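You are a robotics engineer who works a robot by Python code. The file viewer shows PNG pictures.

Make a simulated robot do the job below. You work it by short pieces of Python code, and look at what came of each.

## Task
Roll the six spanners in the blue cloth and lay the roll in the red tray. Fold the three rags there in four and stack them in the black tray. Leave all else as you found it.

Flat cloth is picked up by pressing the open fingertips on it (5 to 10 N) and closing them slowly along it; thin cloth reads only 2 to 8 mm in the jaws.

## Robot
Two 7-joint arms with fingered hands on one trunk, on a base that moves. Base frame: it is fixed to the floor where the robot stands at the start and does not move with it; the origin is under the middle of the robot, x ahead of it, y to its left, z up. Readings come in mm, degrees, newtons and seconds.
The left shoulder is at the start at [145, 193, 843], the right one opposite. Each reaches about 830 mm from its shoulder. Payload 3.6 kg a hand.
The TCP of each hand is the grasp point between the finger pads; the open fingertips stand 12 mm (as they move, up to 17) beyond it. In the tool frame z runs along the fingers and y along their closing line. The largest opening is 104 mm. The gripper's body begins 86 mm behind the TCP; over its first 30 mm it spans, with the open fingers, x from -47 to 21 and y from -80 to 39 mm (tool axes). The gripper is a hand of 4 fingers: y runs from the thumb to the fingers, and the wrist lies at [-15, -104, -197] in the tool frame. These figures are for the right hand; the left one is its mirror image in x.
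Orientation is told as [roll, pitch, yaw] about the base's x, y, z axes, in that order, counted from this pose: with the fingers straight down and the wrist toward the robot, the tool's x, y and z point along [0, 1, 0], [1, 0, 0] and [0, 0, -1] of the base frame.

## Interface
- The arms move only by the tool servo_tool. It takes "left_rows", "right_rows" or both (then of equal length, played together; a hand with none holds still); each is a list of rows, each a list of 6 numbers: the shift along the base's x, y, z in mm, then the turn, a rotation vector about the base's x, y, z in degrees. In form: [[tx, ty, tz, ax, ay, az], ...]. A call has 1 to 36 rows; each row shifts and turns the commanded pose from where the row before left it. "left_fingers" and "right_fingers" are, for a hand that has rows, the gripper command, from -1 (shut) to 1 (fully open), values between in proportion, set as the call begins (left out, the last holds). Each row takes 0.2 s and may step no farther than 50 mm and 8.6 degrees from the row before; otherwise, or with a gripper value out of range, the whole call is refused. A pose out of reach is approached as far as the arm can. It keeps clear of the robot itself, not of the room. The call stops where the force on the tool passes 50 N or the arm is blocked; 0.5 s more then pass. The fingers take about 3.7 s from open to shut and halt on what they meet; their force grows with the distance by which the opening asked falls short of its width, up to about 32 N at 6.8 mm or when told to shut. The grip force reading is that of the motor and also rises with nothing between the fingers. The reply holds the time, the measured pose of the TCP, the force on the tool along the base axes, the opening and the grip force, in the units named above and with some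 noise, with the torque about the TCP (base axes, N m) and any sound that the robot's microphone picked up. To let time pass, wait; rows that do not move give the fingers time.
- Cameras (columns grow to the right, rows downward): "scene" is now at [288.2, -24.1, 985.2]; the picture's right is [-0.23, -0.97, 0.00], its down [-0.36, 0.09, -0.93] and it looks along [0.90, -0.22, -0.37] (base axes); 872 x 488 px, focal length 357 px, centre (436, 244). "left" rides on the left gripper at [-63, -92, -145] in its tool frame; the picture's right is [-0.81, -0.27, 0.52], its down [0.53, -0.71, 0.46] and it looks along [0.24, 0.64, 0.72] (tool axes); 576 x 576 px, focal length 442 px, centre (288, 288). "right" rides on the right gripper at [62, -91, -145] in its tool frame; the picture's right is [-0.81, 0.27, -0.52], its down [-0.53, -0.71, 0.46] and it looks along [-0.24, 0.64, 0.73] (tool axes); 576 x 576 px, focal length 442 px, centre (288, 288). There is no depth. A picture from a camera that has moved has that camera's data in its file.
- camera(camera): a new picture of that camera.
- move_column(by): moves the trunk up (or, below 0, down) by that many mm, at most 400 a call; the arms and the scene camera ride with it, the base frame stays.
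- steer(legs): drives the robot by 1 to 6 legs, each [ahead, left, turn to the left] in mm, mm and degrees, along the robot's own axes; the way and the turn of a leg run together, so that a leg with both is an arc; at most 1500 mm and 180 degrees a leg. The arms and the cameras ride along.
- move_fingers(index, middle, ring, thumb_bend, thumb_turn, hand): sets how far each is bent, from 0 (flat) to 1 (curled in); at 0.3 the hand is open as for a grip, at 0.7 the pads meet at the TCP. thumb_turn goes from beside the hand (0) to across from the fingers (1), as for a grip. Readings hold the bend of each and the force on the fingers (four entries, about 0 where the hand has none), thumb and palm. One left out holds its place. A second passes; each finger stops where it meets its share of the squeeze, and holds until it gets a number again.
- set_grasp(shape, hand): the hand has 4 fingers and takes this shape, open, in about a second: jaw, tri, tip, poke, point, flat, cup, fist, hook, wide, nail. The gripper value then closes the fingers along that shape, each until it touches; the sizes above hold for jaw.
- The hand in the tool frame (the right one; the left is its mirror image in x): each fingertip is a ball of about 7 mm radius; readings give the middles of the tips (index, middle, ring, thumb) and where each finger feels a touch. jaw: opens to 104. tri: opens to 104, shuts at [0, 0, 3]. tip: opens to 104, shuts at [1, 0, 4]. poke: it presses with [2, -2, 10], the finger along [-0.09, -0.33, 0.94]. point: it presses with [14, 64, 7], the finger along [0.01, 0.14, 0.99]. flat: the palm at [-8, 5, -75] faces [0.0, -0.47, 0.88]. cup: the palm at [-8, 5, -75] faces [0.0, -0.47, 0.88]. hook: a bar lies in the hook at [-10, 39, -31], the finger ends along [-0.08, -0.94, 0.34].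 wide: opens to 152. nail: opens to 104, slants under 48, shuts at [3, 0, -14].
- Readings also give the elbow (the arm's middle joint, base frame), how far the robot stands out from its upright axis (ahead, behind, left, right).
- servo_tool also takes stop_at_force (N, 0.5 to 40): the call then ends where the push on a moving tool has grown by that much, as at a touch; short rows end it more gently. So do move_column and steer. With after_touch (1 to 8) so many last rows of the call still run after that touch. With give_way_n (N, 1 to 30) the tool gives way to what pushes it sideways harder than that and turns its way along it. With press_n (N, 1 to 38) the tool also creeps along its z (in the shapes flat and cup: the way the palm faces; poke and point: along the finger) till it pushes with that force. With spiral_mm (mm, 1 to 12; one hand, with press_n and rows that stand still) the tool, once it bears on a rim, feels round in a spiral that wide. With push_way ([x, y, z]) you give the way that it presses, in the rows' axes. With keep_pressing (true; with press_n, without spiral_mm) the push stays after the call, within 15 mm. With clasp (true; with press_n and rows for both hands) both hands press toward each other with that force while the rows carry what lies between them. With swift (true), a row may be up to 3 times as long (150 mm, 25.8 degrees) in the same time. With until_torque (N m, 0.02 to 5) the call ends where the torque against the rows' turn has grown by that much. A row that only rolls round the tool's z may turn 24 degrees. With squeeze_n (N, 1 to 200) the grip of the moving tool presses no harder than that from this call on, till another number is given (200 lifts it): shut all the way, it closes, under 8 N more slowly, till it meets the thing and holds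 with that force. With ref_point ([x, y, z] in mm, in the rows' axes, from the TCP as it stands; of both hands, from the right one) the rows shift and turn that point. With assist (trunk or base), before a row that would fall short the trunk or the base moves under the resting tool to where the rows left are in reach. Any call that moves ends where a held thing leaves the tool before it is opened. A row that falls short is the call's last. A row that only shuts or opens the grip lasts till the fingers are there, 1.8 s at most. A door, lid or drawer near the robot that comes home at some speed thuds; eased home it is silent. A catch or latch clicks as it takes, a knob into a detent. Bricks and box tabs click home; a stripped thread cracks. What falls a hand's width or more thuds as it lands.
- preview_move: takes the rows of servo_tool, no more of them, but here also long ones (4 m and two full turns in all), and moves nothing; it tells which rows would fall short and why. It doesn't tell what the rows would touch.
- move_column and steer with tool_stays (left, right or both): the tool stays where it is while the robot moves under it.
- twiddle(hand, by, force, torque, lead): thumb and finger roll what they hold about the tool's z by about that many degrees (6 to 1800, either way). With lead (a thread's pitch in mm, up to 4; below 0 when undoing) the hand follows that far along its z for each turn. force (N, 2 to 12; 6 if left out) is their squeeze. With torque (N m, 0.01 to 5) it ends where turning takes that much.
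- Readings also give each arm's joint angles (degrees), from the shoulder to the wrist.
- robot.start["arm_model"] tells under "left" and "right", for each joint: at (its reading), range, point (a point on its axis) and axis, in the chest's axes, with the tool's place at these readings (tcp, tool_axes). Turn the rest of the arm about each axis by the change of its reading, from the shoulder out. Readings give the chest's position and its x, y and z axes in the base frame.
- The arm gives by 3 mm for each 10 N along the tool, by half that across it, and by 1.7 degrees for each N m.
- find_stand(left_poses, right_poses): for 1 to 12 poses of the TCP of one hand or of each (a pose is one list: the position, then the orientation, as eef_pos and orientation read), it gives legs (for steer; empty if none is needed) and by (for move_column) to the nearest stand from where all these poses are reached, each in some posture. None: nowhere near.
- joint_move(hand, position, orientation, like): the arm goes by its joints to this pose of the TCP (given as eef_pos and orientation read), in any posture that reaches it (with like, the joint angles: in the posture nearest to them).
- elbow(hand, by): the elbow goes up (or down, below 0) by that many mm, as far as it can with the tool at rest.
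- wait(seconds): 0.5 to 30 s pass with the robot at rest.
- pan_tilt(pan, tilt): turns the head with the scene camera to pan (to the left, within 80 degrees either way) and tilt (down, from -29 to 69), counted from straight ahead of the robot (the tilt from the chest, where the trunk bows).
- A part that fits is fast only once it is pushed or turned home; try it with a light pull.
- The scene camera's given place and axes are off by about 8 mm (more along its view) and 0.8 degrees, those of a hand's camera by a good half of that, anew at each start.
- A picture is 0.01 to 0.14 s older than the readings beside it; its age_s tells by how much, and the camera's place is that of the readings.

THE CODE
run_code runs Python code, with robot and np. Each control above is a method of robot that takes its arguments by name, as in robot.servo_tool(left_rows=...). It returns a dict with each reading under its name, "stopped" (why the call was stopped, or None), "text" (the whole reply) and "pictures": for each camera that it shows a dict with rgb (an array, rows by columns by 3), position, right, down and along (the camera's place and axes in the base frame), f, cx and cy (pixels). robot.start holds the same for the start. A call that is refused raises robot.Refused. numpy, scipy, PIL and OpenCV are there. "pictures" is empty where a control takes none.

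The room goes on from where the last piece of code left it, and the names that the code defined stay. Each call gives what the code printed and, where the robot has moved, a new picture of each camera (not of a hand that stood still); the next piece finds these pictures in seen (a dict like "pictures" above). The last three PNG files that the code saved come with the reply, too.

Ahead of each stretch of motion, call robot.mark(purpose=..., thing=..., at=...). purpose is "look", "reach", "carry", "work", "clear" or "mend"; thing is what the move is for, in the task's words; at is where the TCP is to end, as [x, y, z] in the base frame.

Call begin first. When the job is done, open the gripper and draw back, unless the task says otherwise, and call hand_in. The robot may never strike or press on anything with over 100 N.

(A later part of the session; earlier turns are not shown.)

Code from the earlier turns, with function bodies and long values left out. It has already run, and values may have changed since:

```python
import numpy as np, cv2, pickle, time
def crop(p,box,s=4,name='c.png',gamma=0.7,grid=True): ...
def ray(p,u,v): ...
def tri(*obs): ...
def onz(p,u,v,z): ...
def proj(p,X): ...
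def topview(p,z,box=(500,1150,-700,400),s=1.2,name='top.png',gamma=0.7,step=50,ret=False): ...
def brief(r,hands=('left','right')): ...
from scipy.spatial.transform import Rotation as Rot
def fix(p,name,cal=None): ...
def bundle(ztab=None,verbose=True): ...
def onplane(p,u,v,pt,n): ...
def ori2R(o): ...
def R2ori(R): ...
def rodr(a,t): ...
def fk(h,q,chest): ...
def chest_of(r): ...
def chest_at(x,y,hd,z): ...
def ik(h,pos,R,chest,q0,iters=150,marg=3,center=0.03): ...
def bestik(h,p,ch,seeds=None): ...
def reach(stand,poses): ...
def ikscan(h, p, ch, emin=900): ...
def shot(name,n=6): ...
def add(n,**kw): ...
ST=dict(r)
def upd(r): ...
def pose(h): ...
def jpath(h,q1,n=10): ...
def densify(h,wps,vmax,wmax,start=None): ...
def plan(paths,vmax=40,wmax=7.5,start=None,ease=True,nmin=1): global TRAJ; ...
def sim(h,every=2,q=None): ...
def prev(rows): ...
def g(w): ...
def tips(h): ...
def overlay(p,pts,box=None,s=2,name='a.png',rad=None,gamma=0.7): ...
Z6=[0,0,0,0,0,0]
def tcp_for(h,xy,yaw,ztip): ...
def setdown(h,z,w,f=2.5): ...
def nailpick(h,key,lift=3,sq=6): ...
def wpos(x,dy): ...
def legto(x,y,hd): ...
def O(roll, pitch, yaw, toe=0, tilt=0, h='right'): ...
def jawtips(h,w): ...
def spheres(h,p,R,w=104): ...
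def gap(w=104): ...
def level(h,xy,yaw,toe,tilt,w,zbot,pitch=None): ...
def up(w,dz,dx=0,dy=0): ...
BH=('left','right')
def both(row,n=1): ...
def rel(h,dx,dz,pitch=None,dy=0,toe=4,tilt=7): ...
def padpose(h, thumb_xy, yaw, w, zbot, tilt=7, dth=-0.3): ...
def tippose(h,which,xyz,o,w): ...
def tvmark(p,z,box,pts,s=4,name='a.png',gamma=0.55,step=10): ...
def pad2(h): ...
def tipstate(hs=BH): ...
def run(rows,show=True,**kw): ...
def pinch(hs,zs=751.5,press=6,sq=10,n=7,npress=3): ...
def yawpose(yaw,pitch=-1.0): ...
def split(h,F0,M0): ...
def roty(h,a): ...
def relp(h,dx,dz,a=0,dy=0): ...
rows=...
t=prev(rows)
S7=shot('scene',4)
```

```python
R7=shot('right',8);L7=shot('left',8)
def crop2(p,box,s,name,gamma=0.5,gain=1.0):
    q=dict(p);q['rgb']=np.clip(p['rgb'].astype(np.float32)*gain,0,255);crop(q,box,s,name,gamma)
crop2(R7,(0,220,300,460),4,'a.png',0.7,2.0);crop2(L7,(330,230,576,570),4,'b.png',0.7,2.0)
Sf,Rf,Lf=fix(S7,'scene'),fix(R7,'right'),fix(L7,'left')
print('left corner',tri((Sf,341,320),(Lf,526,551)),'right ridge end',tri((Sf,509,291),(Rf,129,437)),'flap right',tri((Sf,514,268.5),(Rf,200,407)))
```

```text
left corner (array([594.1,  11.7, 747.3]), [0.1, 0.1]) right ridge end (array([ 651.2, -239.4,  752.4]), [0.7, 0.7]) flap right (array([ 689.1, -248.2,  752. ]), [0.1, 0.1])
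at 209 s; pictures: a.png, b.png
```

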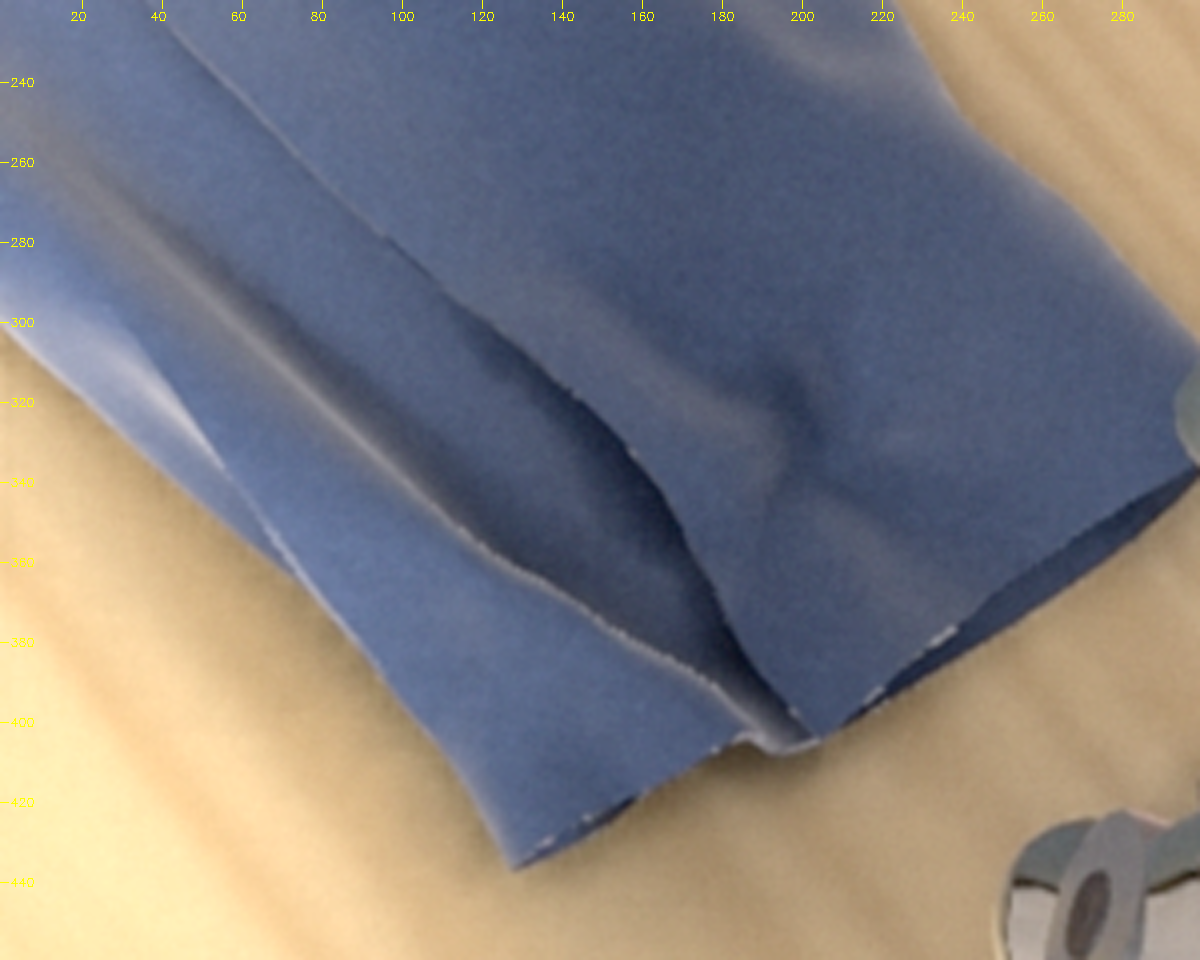

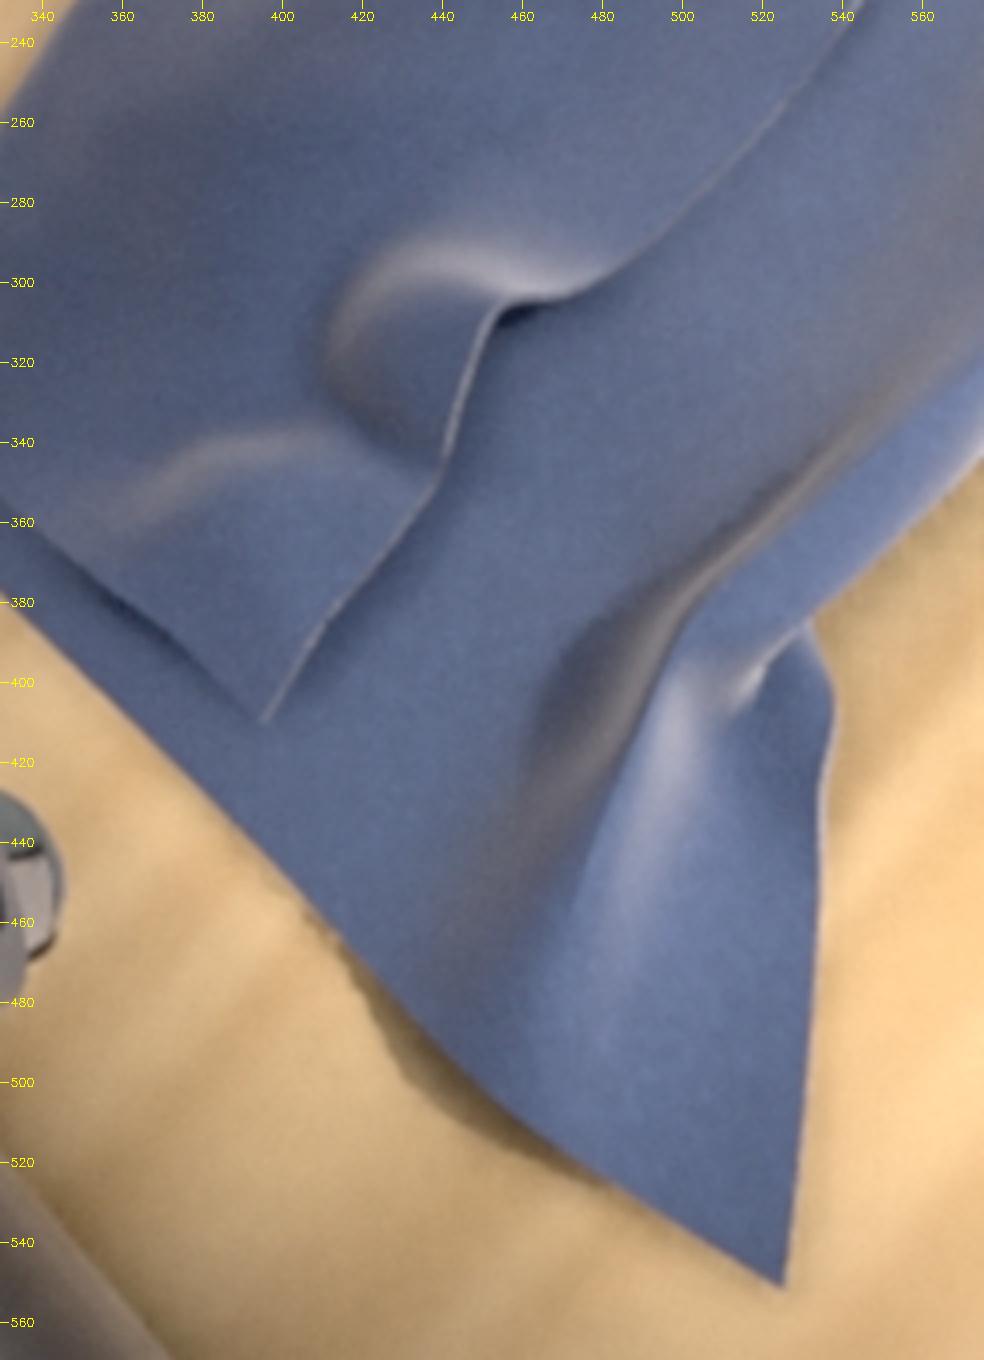

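```python
o=yawpose(14,1.5);w=tippose('right','mid',(663,-188,764),o,24)
robot.mark(purpose='mend',thing='the near edge of the blue cloth',at=w[:3])
rows=plan({'right':[up(w,34,0,-8),up(w,12),w]},vmax=24)
t=prev(rows);gp=gap(44)
r=run(rows,right_fingers=g(24),show=False);tipstate(['right'])
r=run({'right_rows':[Z6]*3},right_fingers=-1,squeeze_n=12,show=False);tipstate(['right'])
r=run({'right_rows':[[1,0,8,0,0,0],[3,0,14,0,0,0],[4,0,16,0,0,0],[2,0,10,0,0,0]]},show=False);tipstate(['right'])
```

```text
preview: 6 rows: every row is in reach
right fingertips at the last pose, as now bent (base frame): [[692.0, -181.0, 763.0], [663.0, -198.0, 815.0], [664.0, -214.0, 823.0], [634.0, -196.0, 765.0]]
min gap between hands 124 mm at row 5, end 129
   right w 25.2 gf 0.0 d 39.1 [-0.8 19.1  4.3] [  1.1 -19.9   2.2] z [761.9 765.3] F [-0.3, 0.1, 0.0]
   right w 0.0 gf 11.7 d 14.3 [1.6 6.4 5.1] [-0.2 -7.7  3.4] z [761.8 763.9] F [-0.3, 0.1, 0.0]
   right w 0.0 gf 11.9 d 14.3 [1.6 6.4 5.1] [-0.2 -7.7  3.4] z [810.1 812.2] F [0.2, 0.5, -0.8]
at 215 s; pictures: scene, right
```

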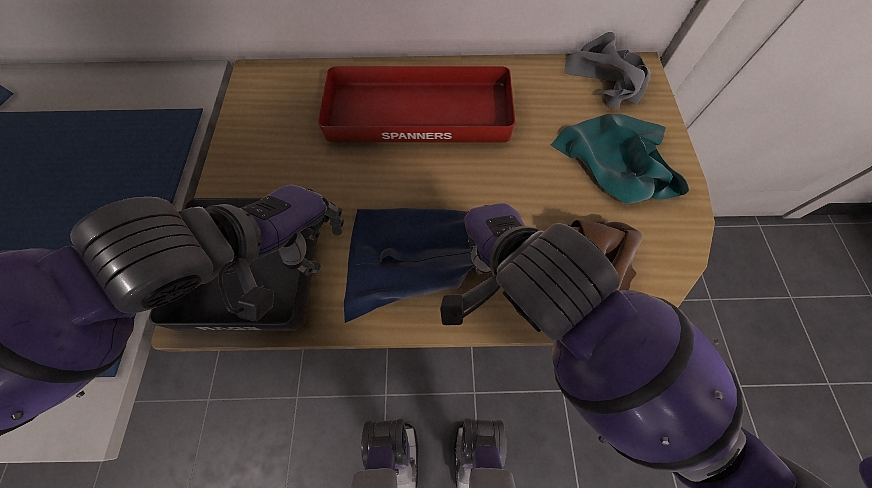

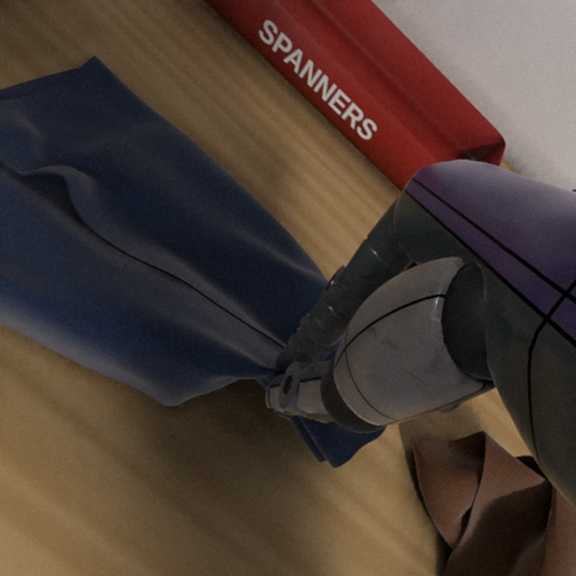

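```python
R7=shot('right',8);L7=shot('left',8);S7=shot('scene',6)
crop2(R7,(60,230,420,500),3,'a.png',0.7,2.0);crop2(L7,(280,0,576,576),2,'b.png',0.7,2.0);crop2(S7,(330,190,540,335),6,'c.png',0.7,2.0)
```

```text
at 219 s; pictures: a.png, b.png, c.png
```

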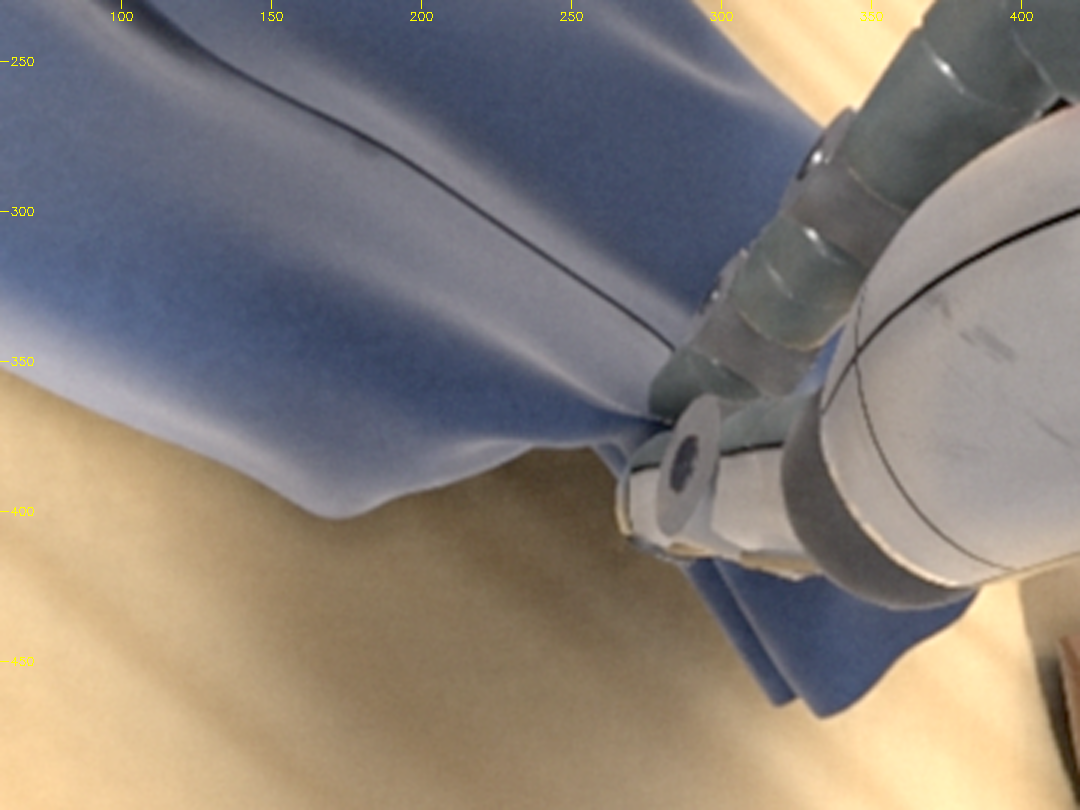

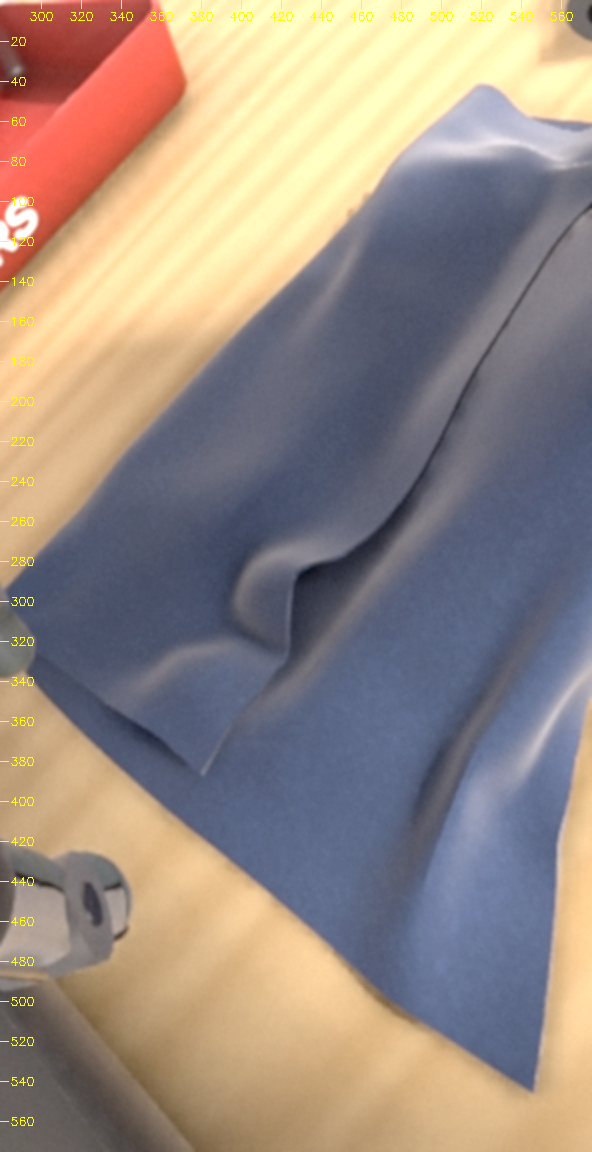

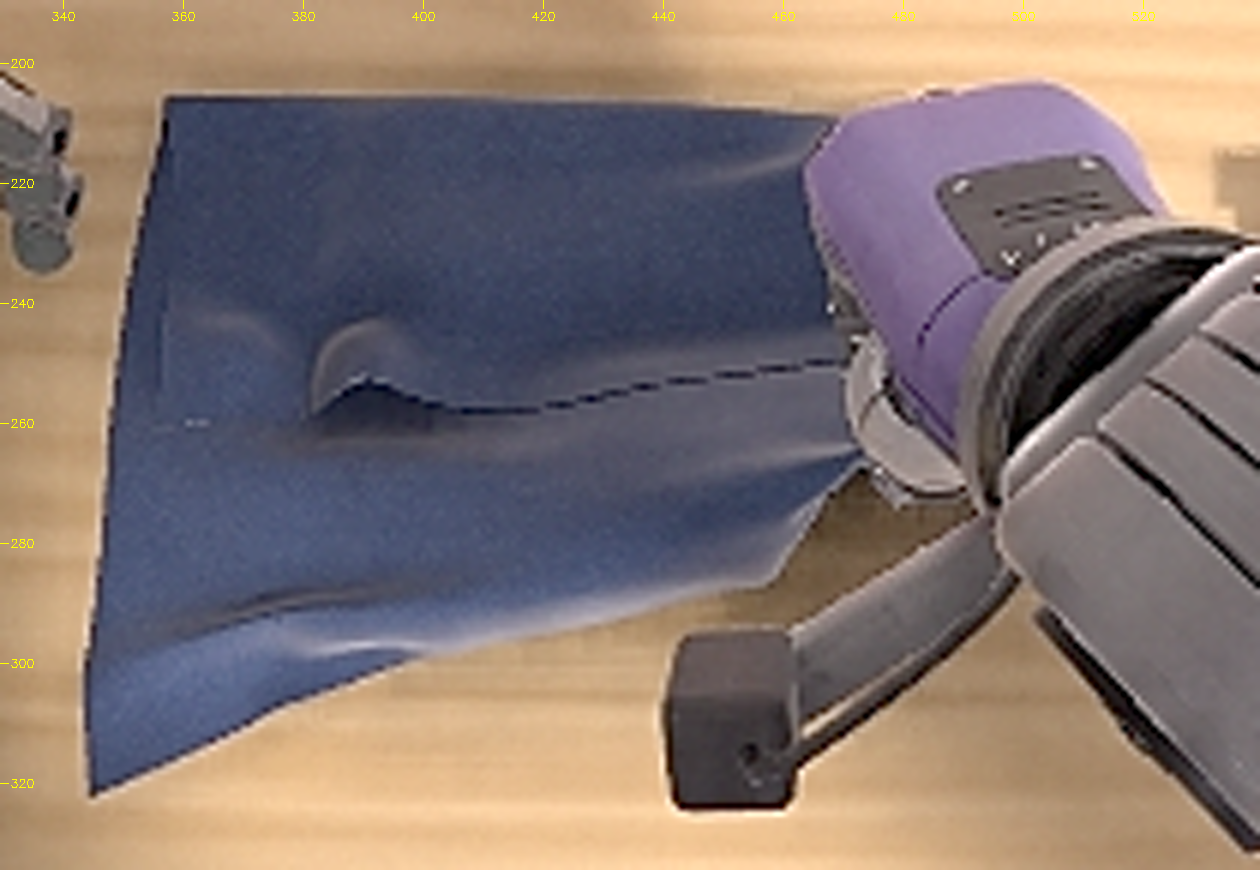

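```python
ps=shot('scene',3); pl=shot('left',3); pr=shot('right',3)
from PIL import Image
Image.fromarray(np.clip(ps['rgb'],0,255).astype(np.uint8)).resize((1744,976),Image.LANCZOS).save('s.png')
Image.fromarray(np.clip(pl['rgb'],0,255).astype(np.uint8)).resize((1152,1152),Image.LANCZOS).save('l.png')
Image.fromarray(np.clip(pr['rgb'],0,255).astype(np.uint8)).resize((1152,1152),Image.LANCZOS).save('r.png')
print(pose('left'),pose('right'))
print(ST.keys())
```

```text
(array([675.3,  25.3, 835.4]), array([[ 0.36265568,  0.93191345,  0.00426443],
       [ 0.92968818, -0.3614654 , -0.07087069],
       [-0.06450391,  0.02966624, -0.9974764 ]])) (array([ 673.6, -188.1,  815.4]), array([[-0.2504327 ,  0.96766992, -0.02997321],
       [ 0.96813244,  0.25025646, -0.00955435],
       [-0.00174447, -0.03141076, -0.99950504]]))
dict_keys(['stopped', 'text', 'clock', 'left_eef_pos', 'left_orientation', 'left_wrist_force', 'left_moment', 'left_width', 'left_grasp_force', 'left_shape', 'left_bend', 'left_finger forces', 'left_fingertips', 'left_joint angles', 'left_elbow', 'right_eef_pos', 'right_orientation', 'right_wrist_force', 'right_moment', 'right_width', 'right_grasp_force', 'right_shape', 'right_bend', 'right_finger forces', 'right_fingertips', 'right_joint angles', 'right_elbow', 'trunk travel left (down, up)', 'robot x, y, heading', 'stands out', 'chest position', 'chest axes', 'head pan, tilt', 'pictures', "left joints allow a turn about the tool's z of", "right joints allow a turn about the tool's z of", 'left_mean force', 'left_touch', 'right_mean force', 'stopped in row 3 (left hand)', 'right_touch', 'stopped in row 4 (right hand)'])
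at 219 s; pictures: s.png, l.png, r.png
```

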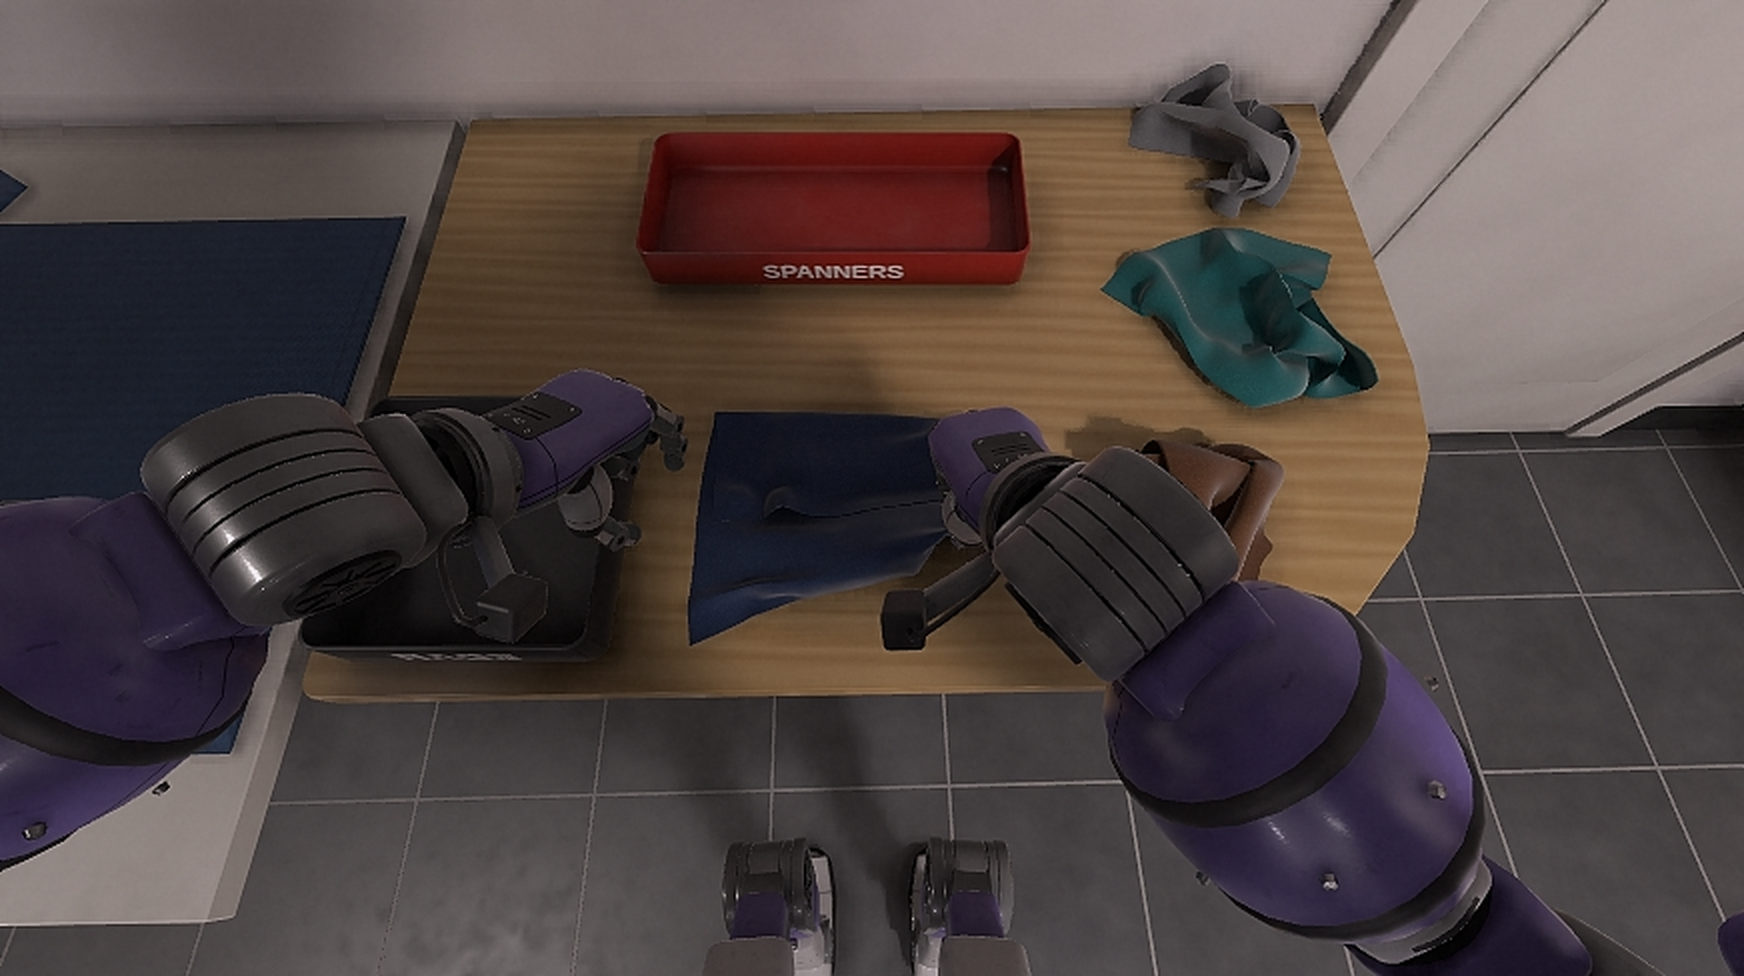

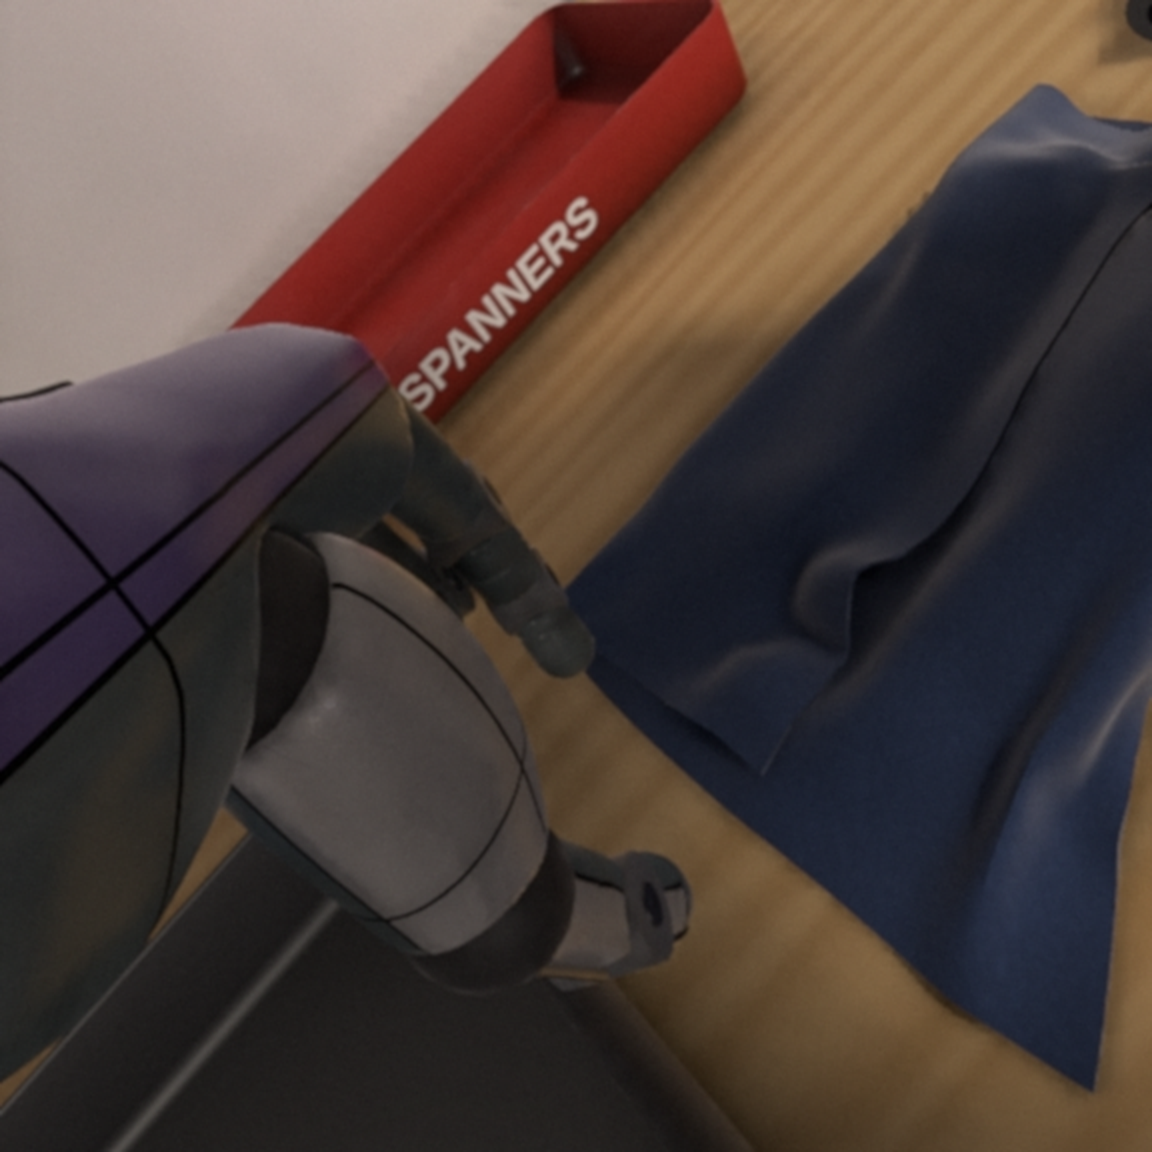

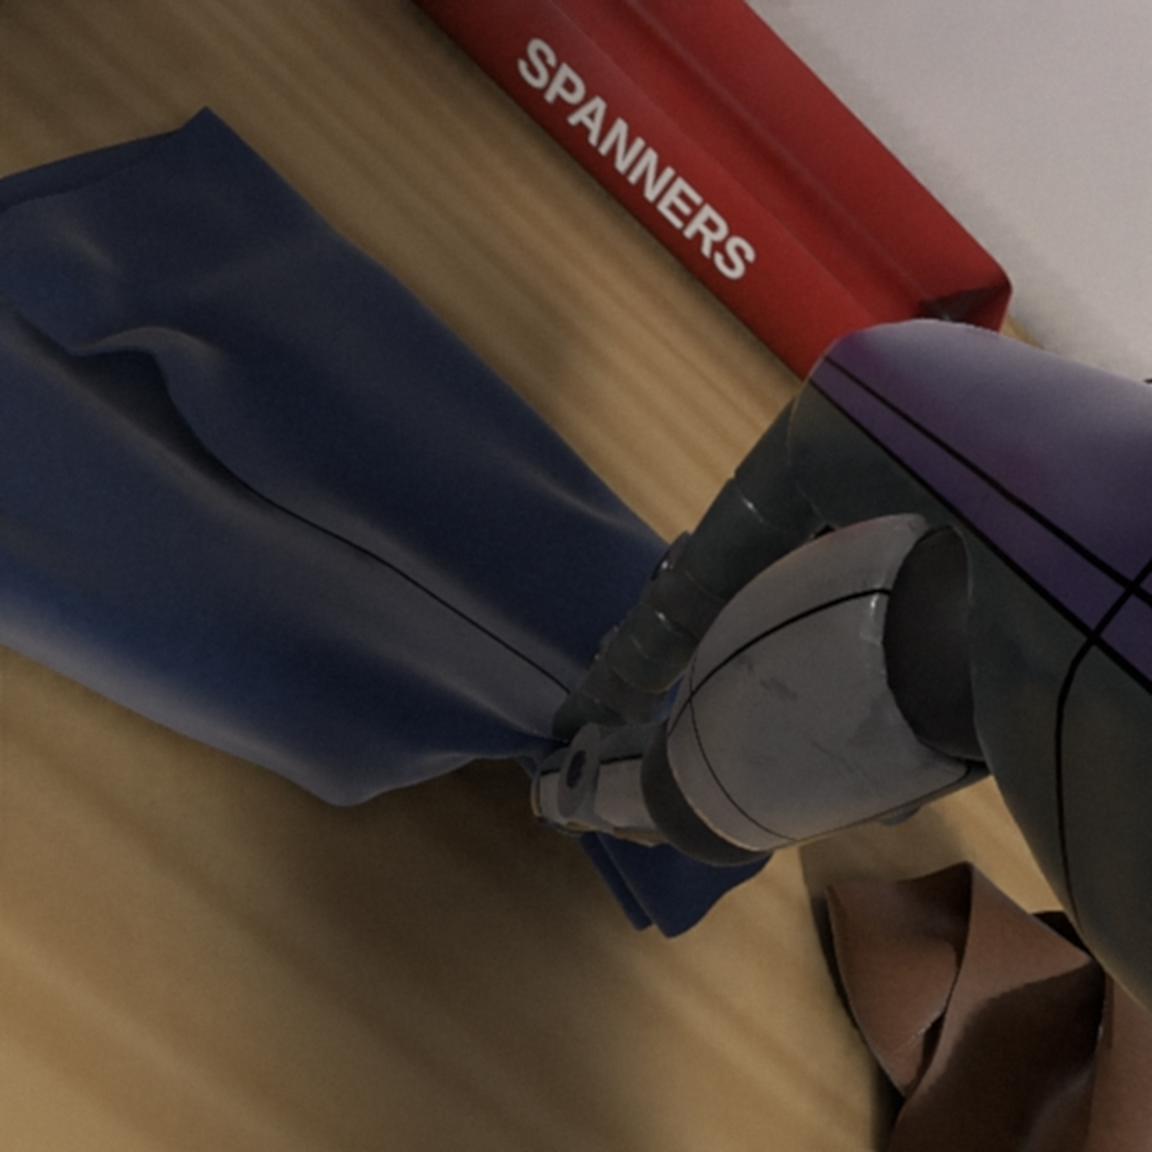

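```python
crop2(pr,(130,280,420,500),5,'r.png',gamma=0.5,gain=1.2)
crop2(ps,(330,180,560,340),7,'s.png',gamma=0.5,gain=1.2)
print(ST['right_width'],ST['right_grasp_force'],ST['right_wrist_force'],ST['right_fingertips'])
```

```text
0.0 11.9 [0.2, 0.5, -0.8] [[1.6, 6.4, 5.1], [-9.4, -2.4, -59.0], [-25.5, -4.4, -66.9], [-0.2, -7.7, 3.4]]
at 219 s; pictures: r.png, s.png
```

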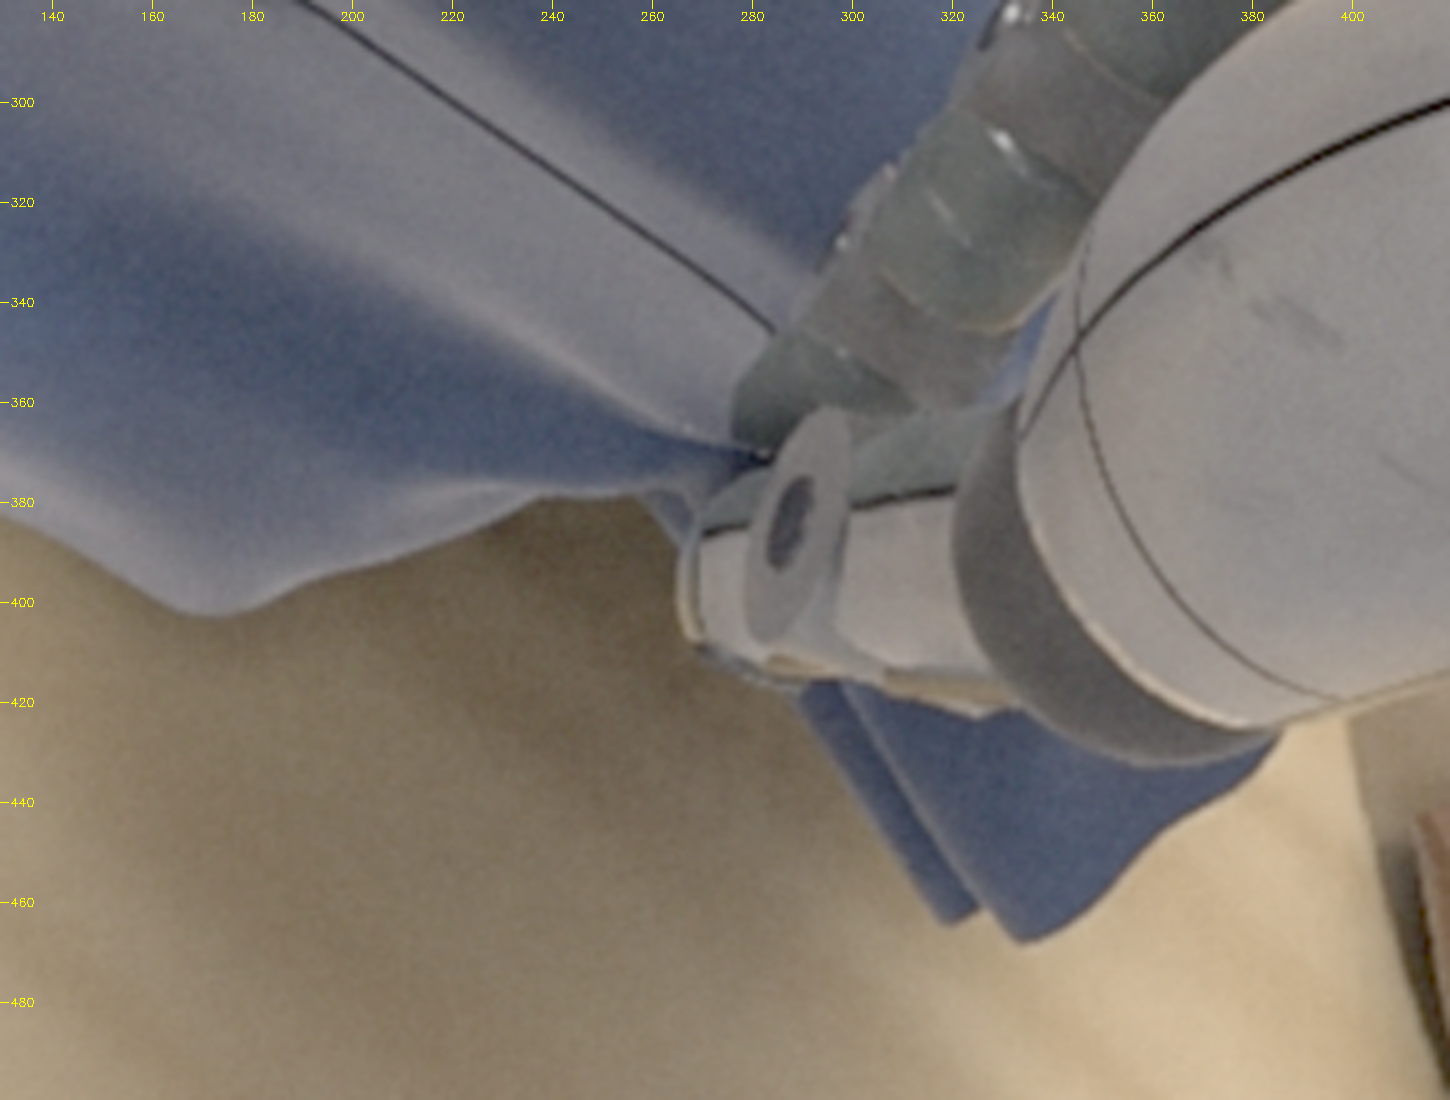

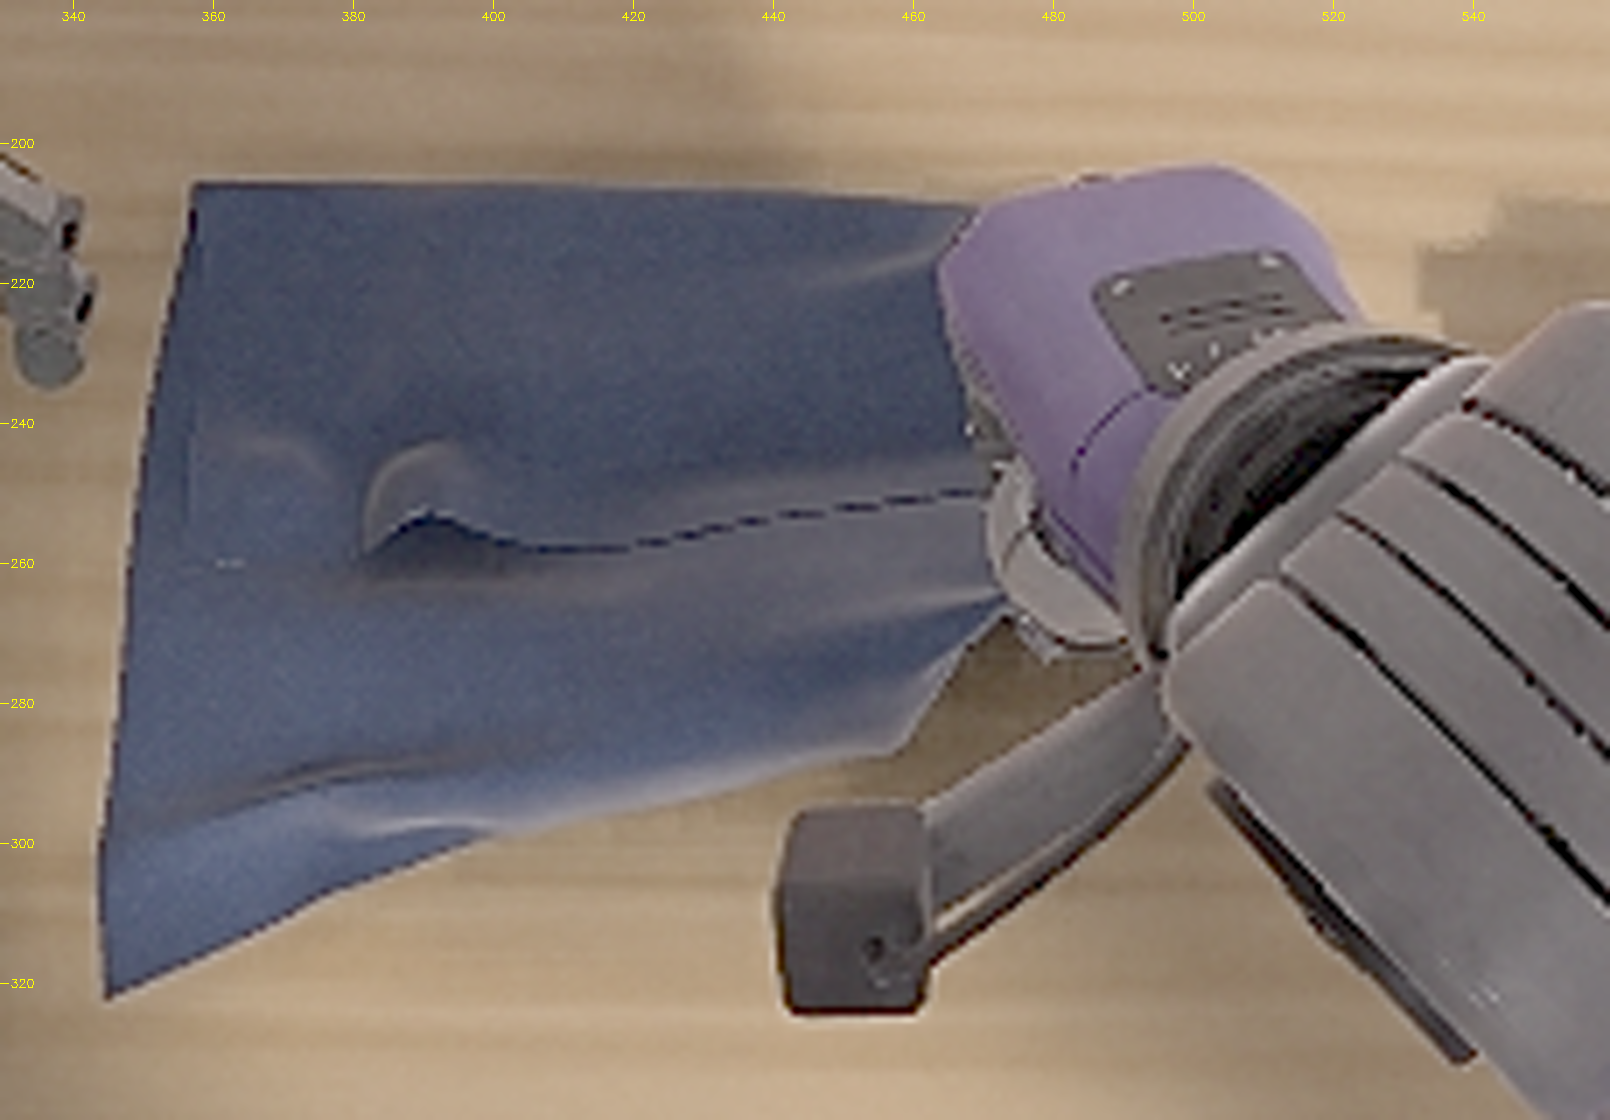

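```python
S=fix(ps,'scene');Lc=fix(pl,'left');Rc=fix(pr,'right')
print(tri((S,457,287),(Rc,172,402)))
print(tri((S,473,268),(Rc,260,377)))
print('left corner',tri((S,344.7,322.3),(Lc,547.5,545.5)))
print('flap left corner',tri((S,356,260),(Lc,382,387)))
print('fold left',tri((S,357.3,206),(Rc,103,54)))
for uv in [(400,299),(430,292)]:
    print(uv,[onz(S,*uv,z).round(0) for z in (752,770,790)])
for uv in [(320,464),(333,468),(385,425)]:
    print(uv,[onz(Rc,*uv,z).round(0) for z in (752,780,800)])
crop2(pl,(400,200,576,560),4,'l.png',gamma=0.5,gain=1.2)
crop2(pr,(0,40,330,430),3.5,'r.png',gamma=0.5,gain=1.2)
```

```text
(array([ 641.8, -159.4,  789.7]), [1.1, 1.1])
(array([ 667. , -179.5,  804.7]), [0.2, 0.2])
left corner (array([590.6,   4.7, 750.6]), [0.0, 0.0])
flap left corner (array([688.8,   2.1, 752.2]), [0.7, 0.7])
fold left (array([784. ,  12.7, 759.3]), [0.3, 0.3])
(400, 299) [array([630., -74., 752.]), array([625., -76., 770.]), array([620., -79., 790.])]
(430, 292) [array([ 644., -119.,  752.]), array([ 638., -120.,  770.]), array([ 633., -120.,  790.])]
(320, 464) [array([ 685., -244.,  752.]), array([ 670., -231.,  780.]), array([ 660., -222.,  800.])]
(333, 468) [array([ 688., -252.,  752.]), array([ 673., -238.,  780.]), array([ 662., -228.,  800.])]
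(385, 425) [array([ 733., -270.,  752.]), array([ 712., -253.,  780.]), array([ 697., -242.,  800.])]
at 219 s; pictures: l.png, r.png
```

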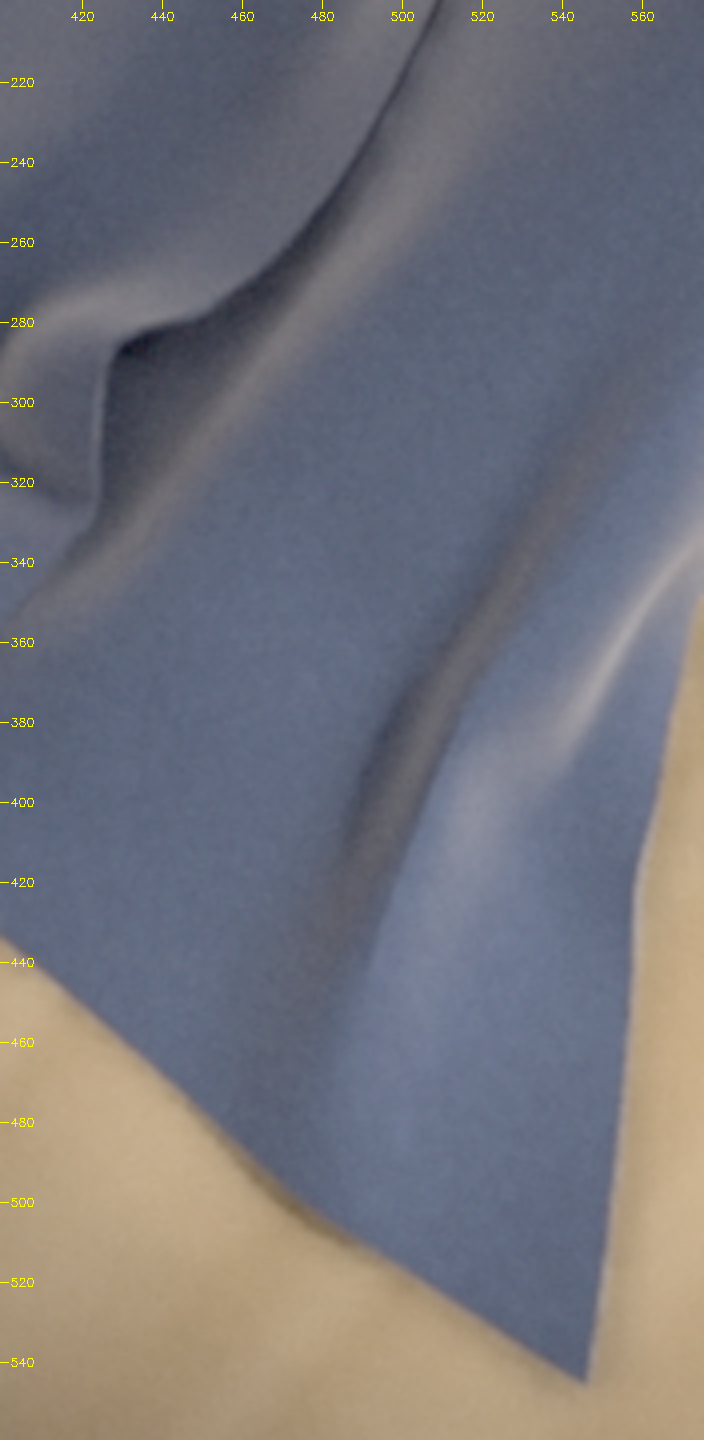

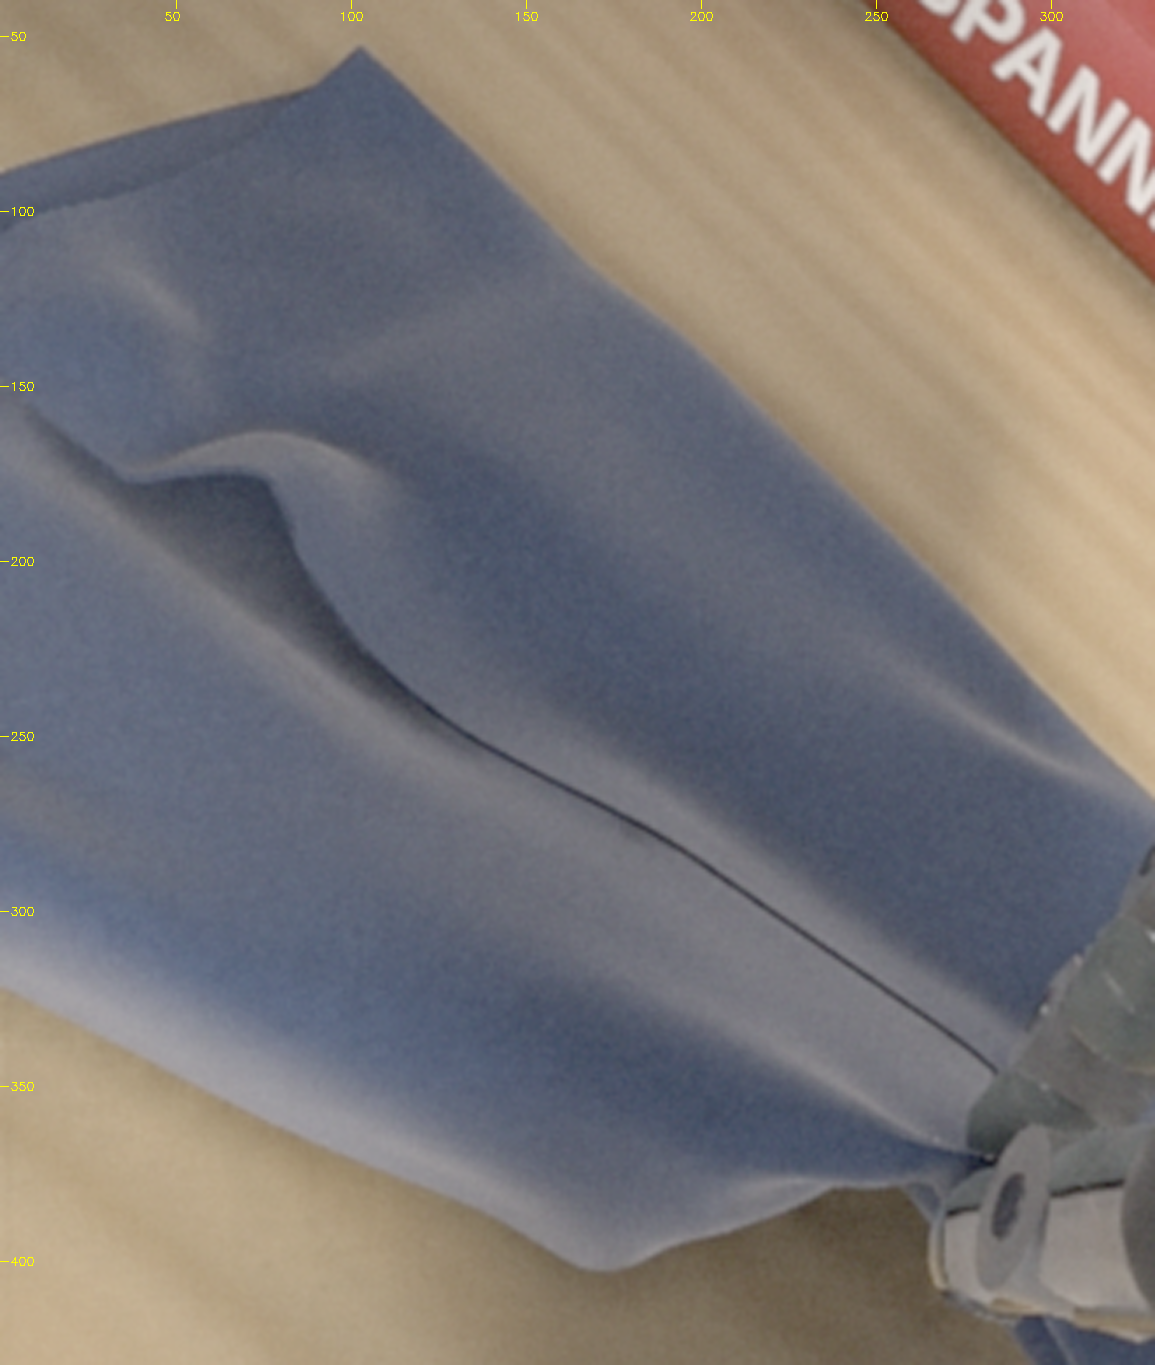

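```python
yawL=-66
d=np.array([np.cos(np.radians(yawL)),np.sin(np.radians(yawL))])
th=np.array([607,-3.0])
oL=yawpose(yawL,1.5)
wL=tippose('left','thumb',[th[0],th[1],764],oL,48)
print(np.round(wL,1), th+d*63)
rows=plan({'left':[up(wL,40,6,8),wL]},vmax=30,wmax=7.5)
prev(rows);gap(48);sim('left',3)
tvmark(S,752,(570,800,-260,40),[th,th+d*63],s=4,name='a.png')
tvmark(Lc,752,(570,800,-260,40),[th,th+d*63],s=4,name='b.png')
print(g(48),g(12))
```

```text
[619.8 -31.8 766.2   0.    1.5 -66. ] [632.62440851 -60.55336383]
preview: 8 rows: every row is in reach
left fingertips at the last pose, as now bent (base frame): [[631.0, -58.0, 761.0], [626.0, -26.0, 813.0], [640.0, -17.0, 821.0], [607.0, -4.0, 764.0]]
min gap between hands 98 mm at row 6, end 102
3 tcp [649.   1. 830.] e0 [ 29.  58. -41. 137.  35. -56.  18.] wr [ 582.   87. 1025.] el [ 402.  313. 1034.]
6 tcp [627. -22. 808.] e0 [ 38.  57. -52. 132.  48. -54.  -8.] wr [ 598.   74. 1008.] el [ 428.  308. 1031.]
8 tcp [620. -32. 766.] e0 [ 35.  53. -55. 126.  44. -50. -12.] wr [593.  65. 966.] el [ 423.  295. 1013.]
-0.07692307692307687 -0.7692307692307692
at 219 s; pictures: scene, a.png, b.png
```

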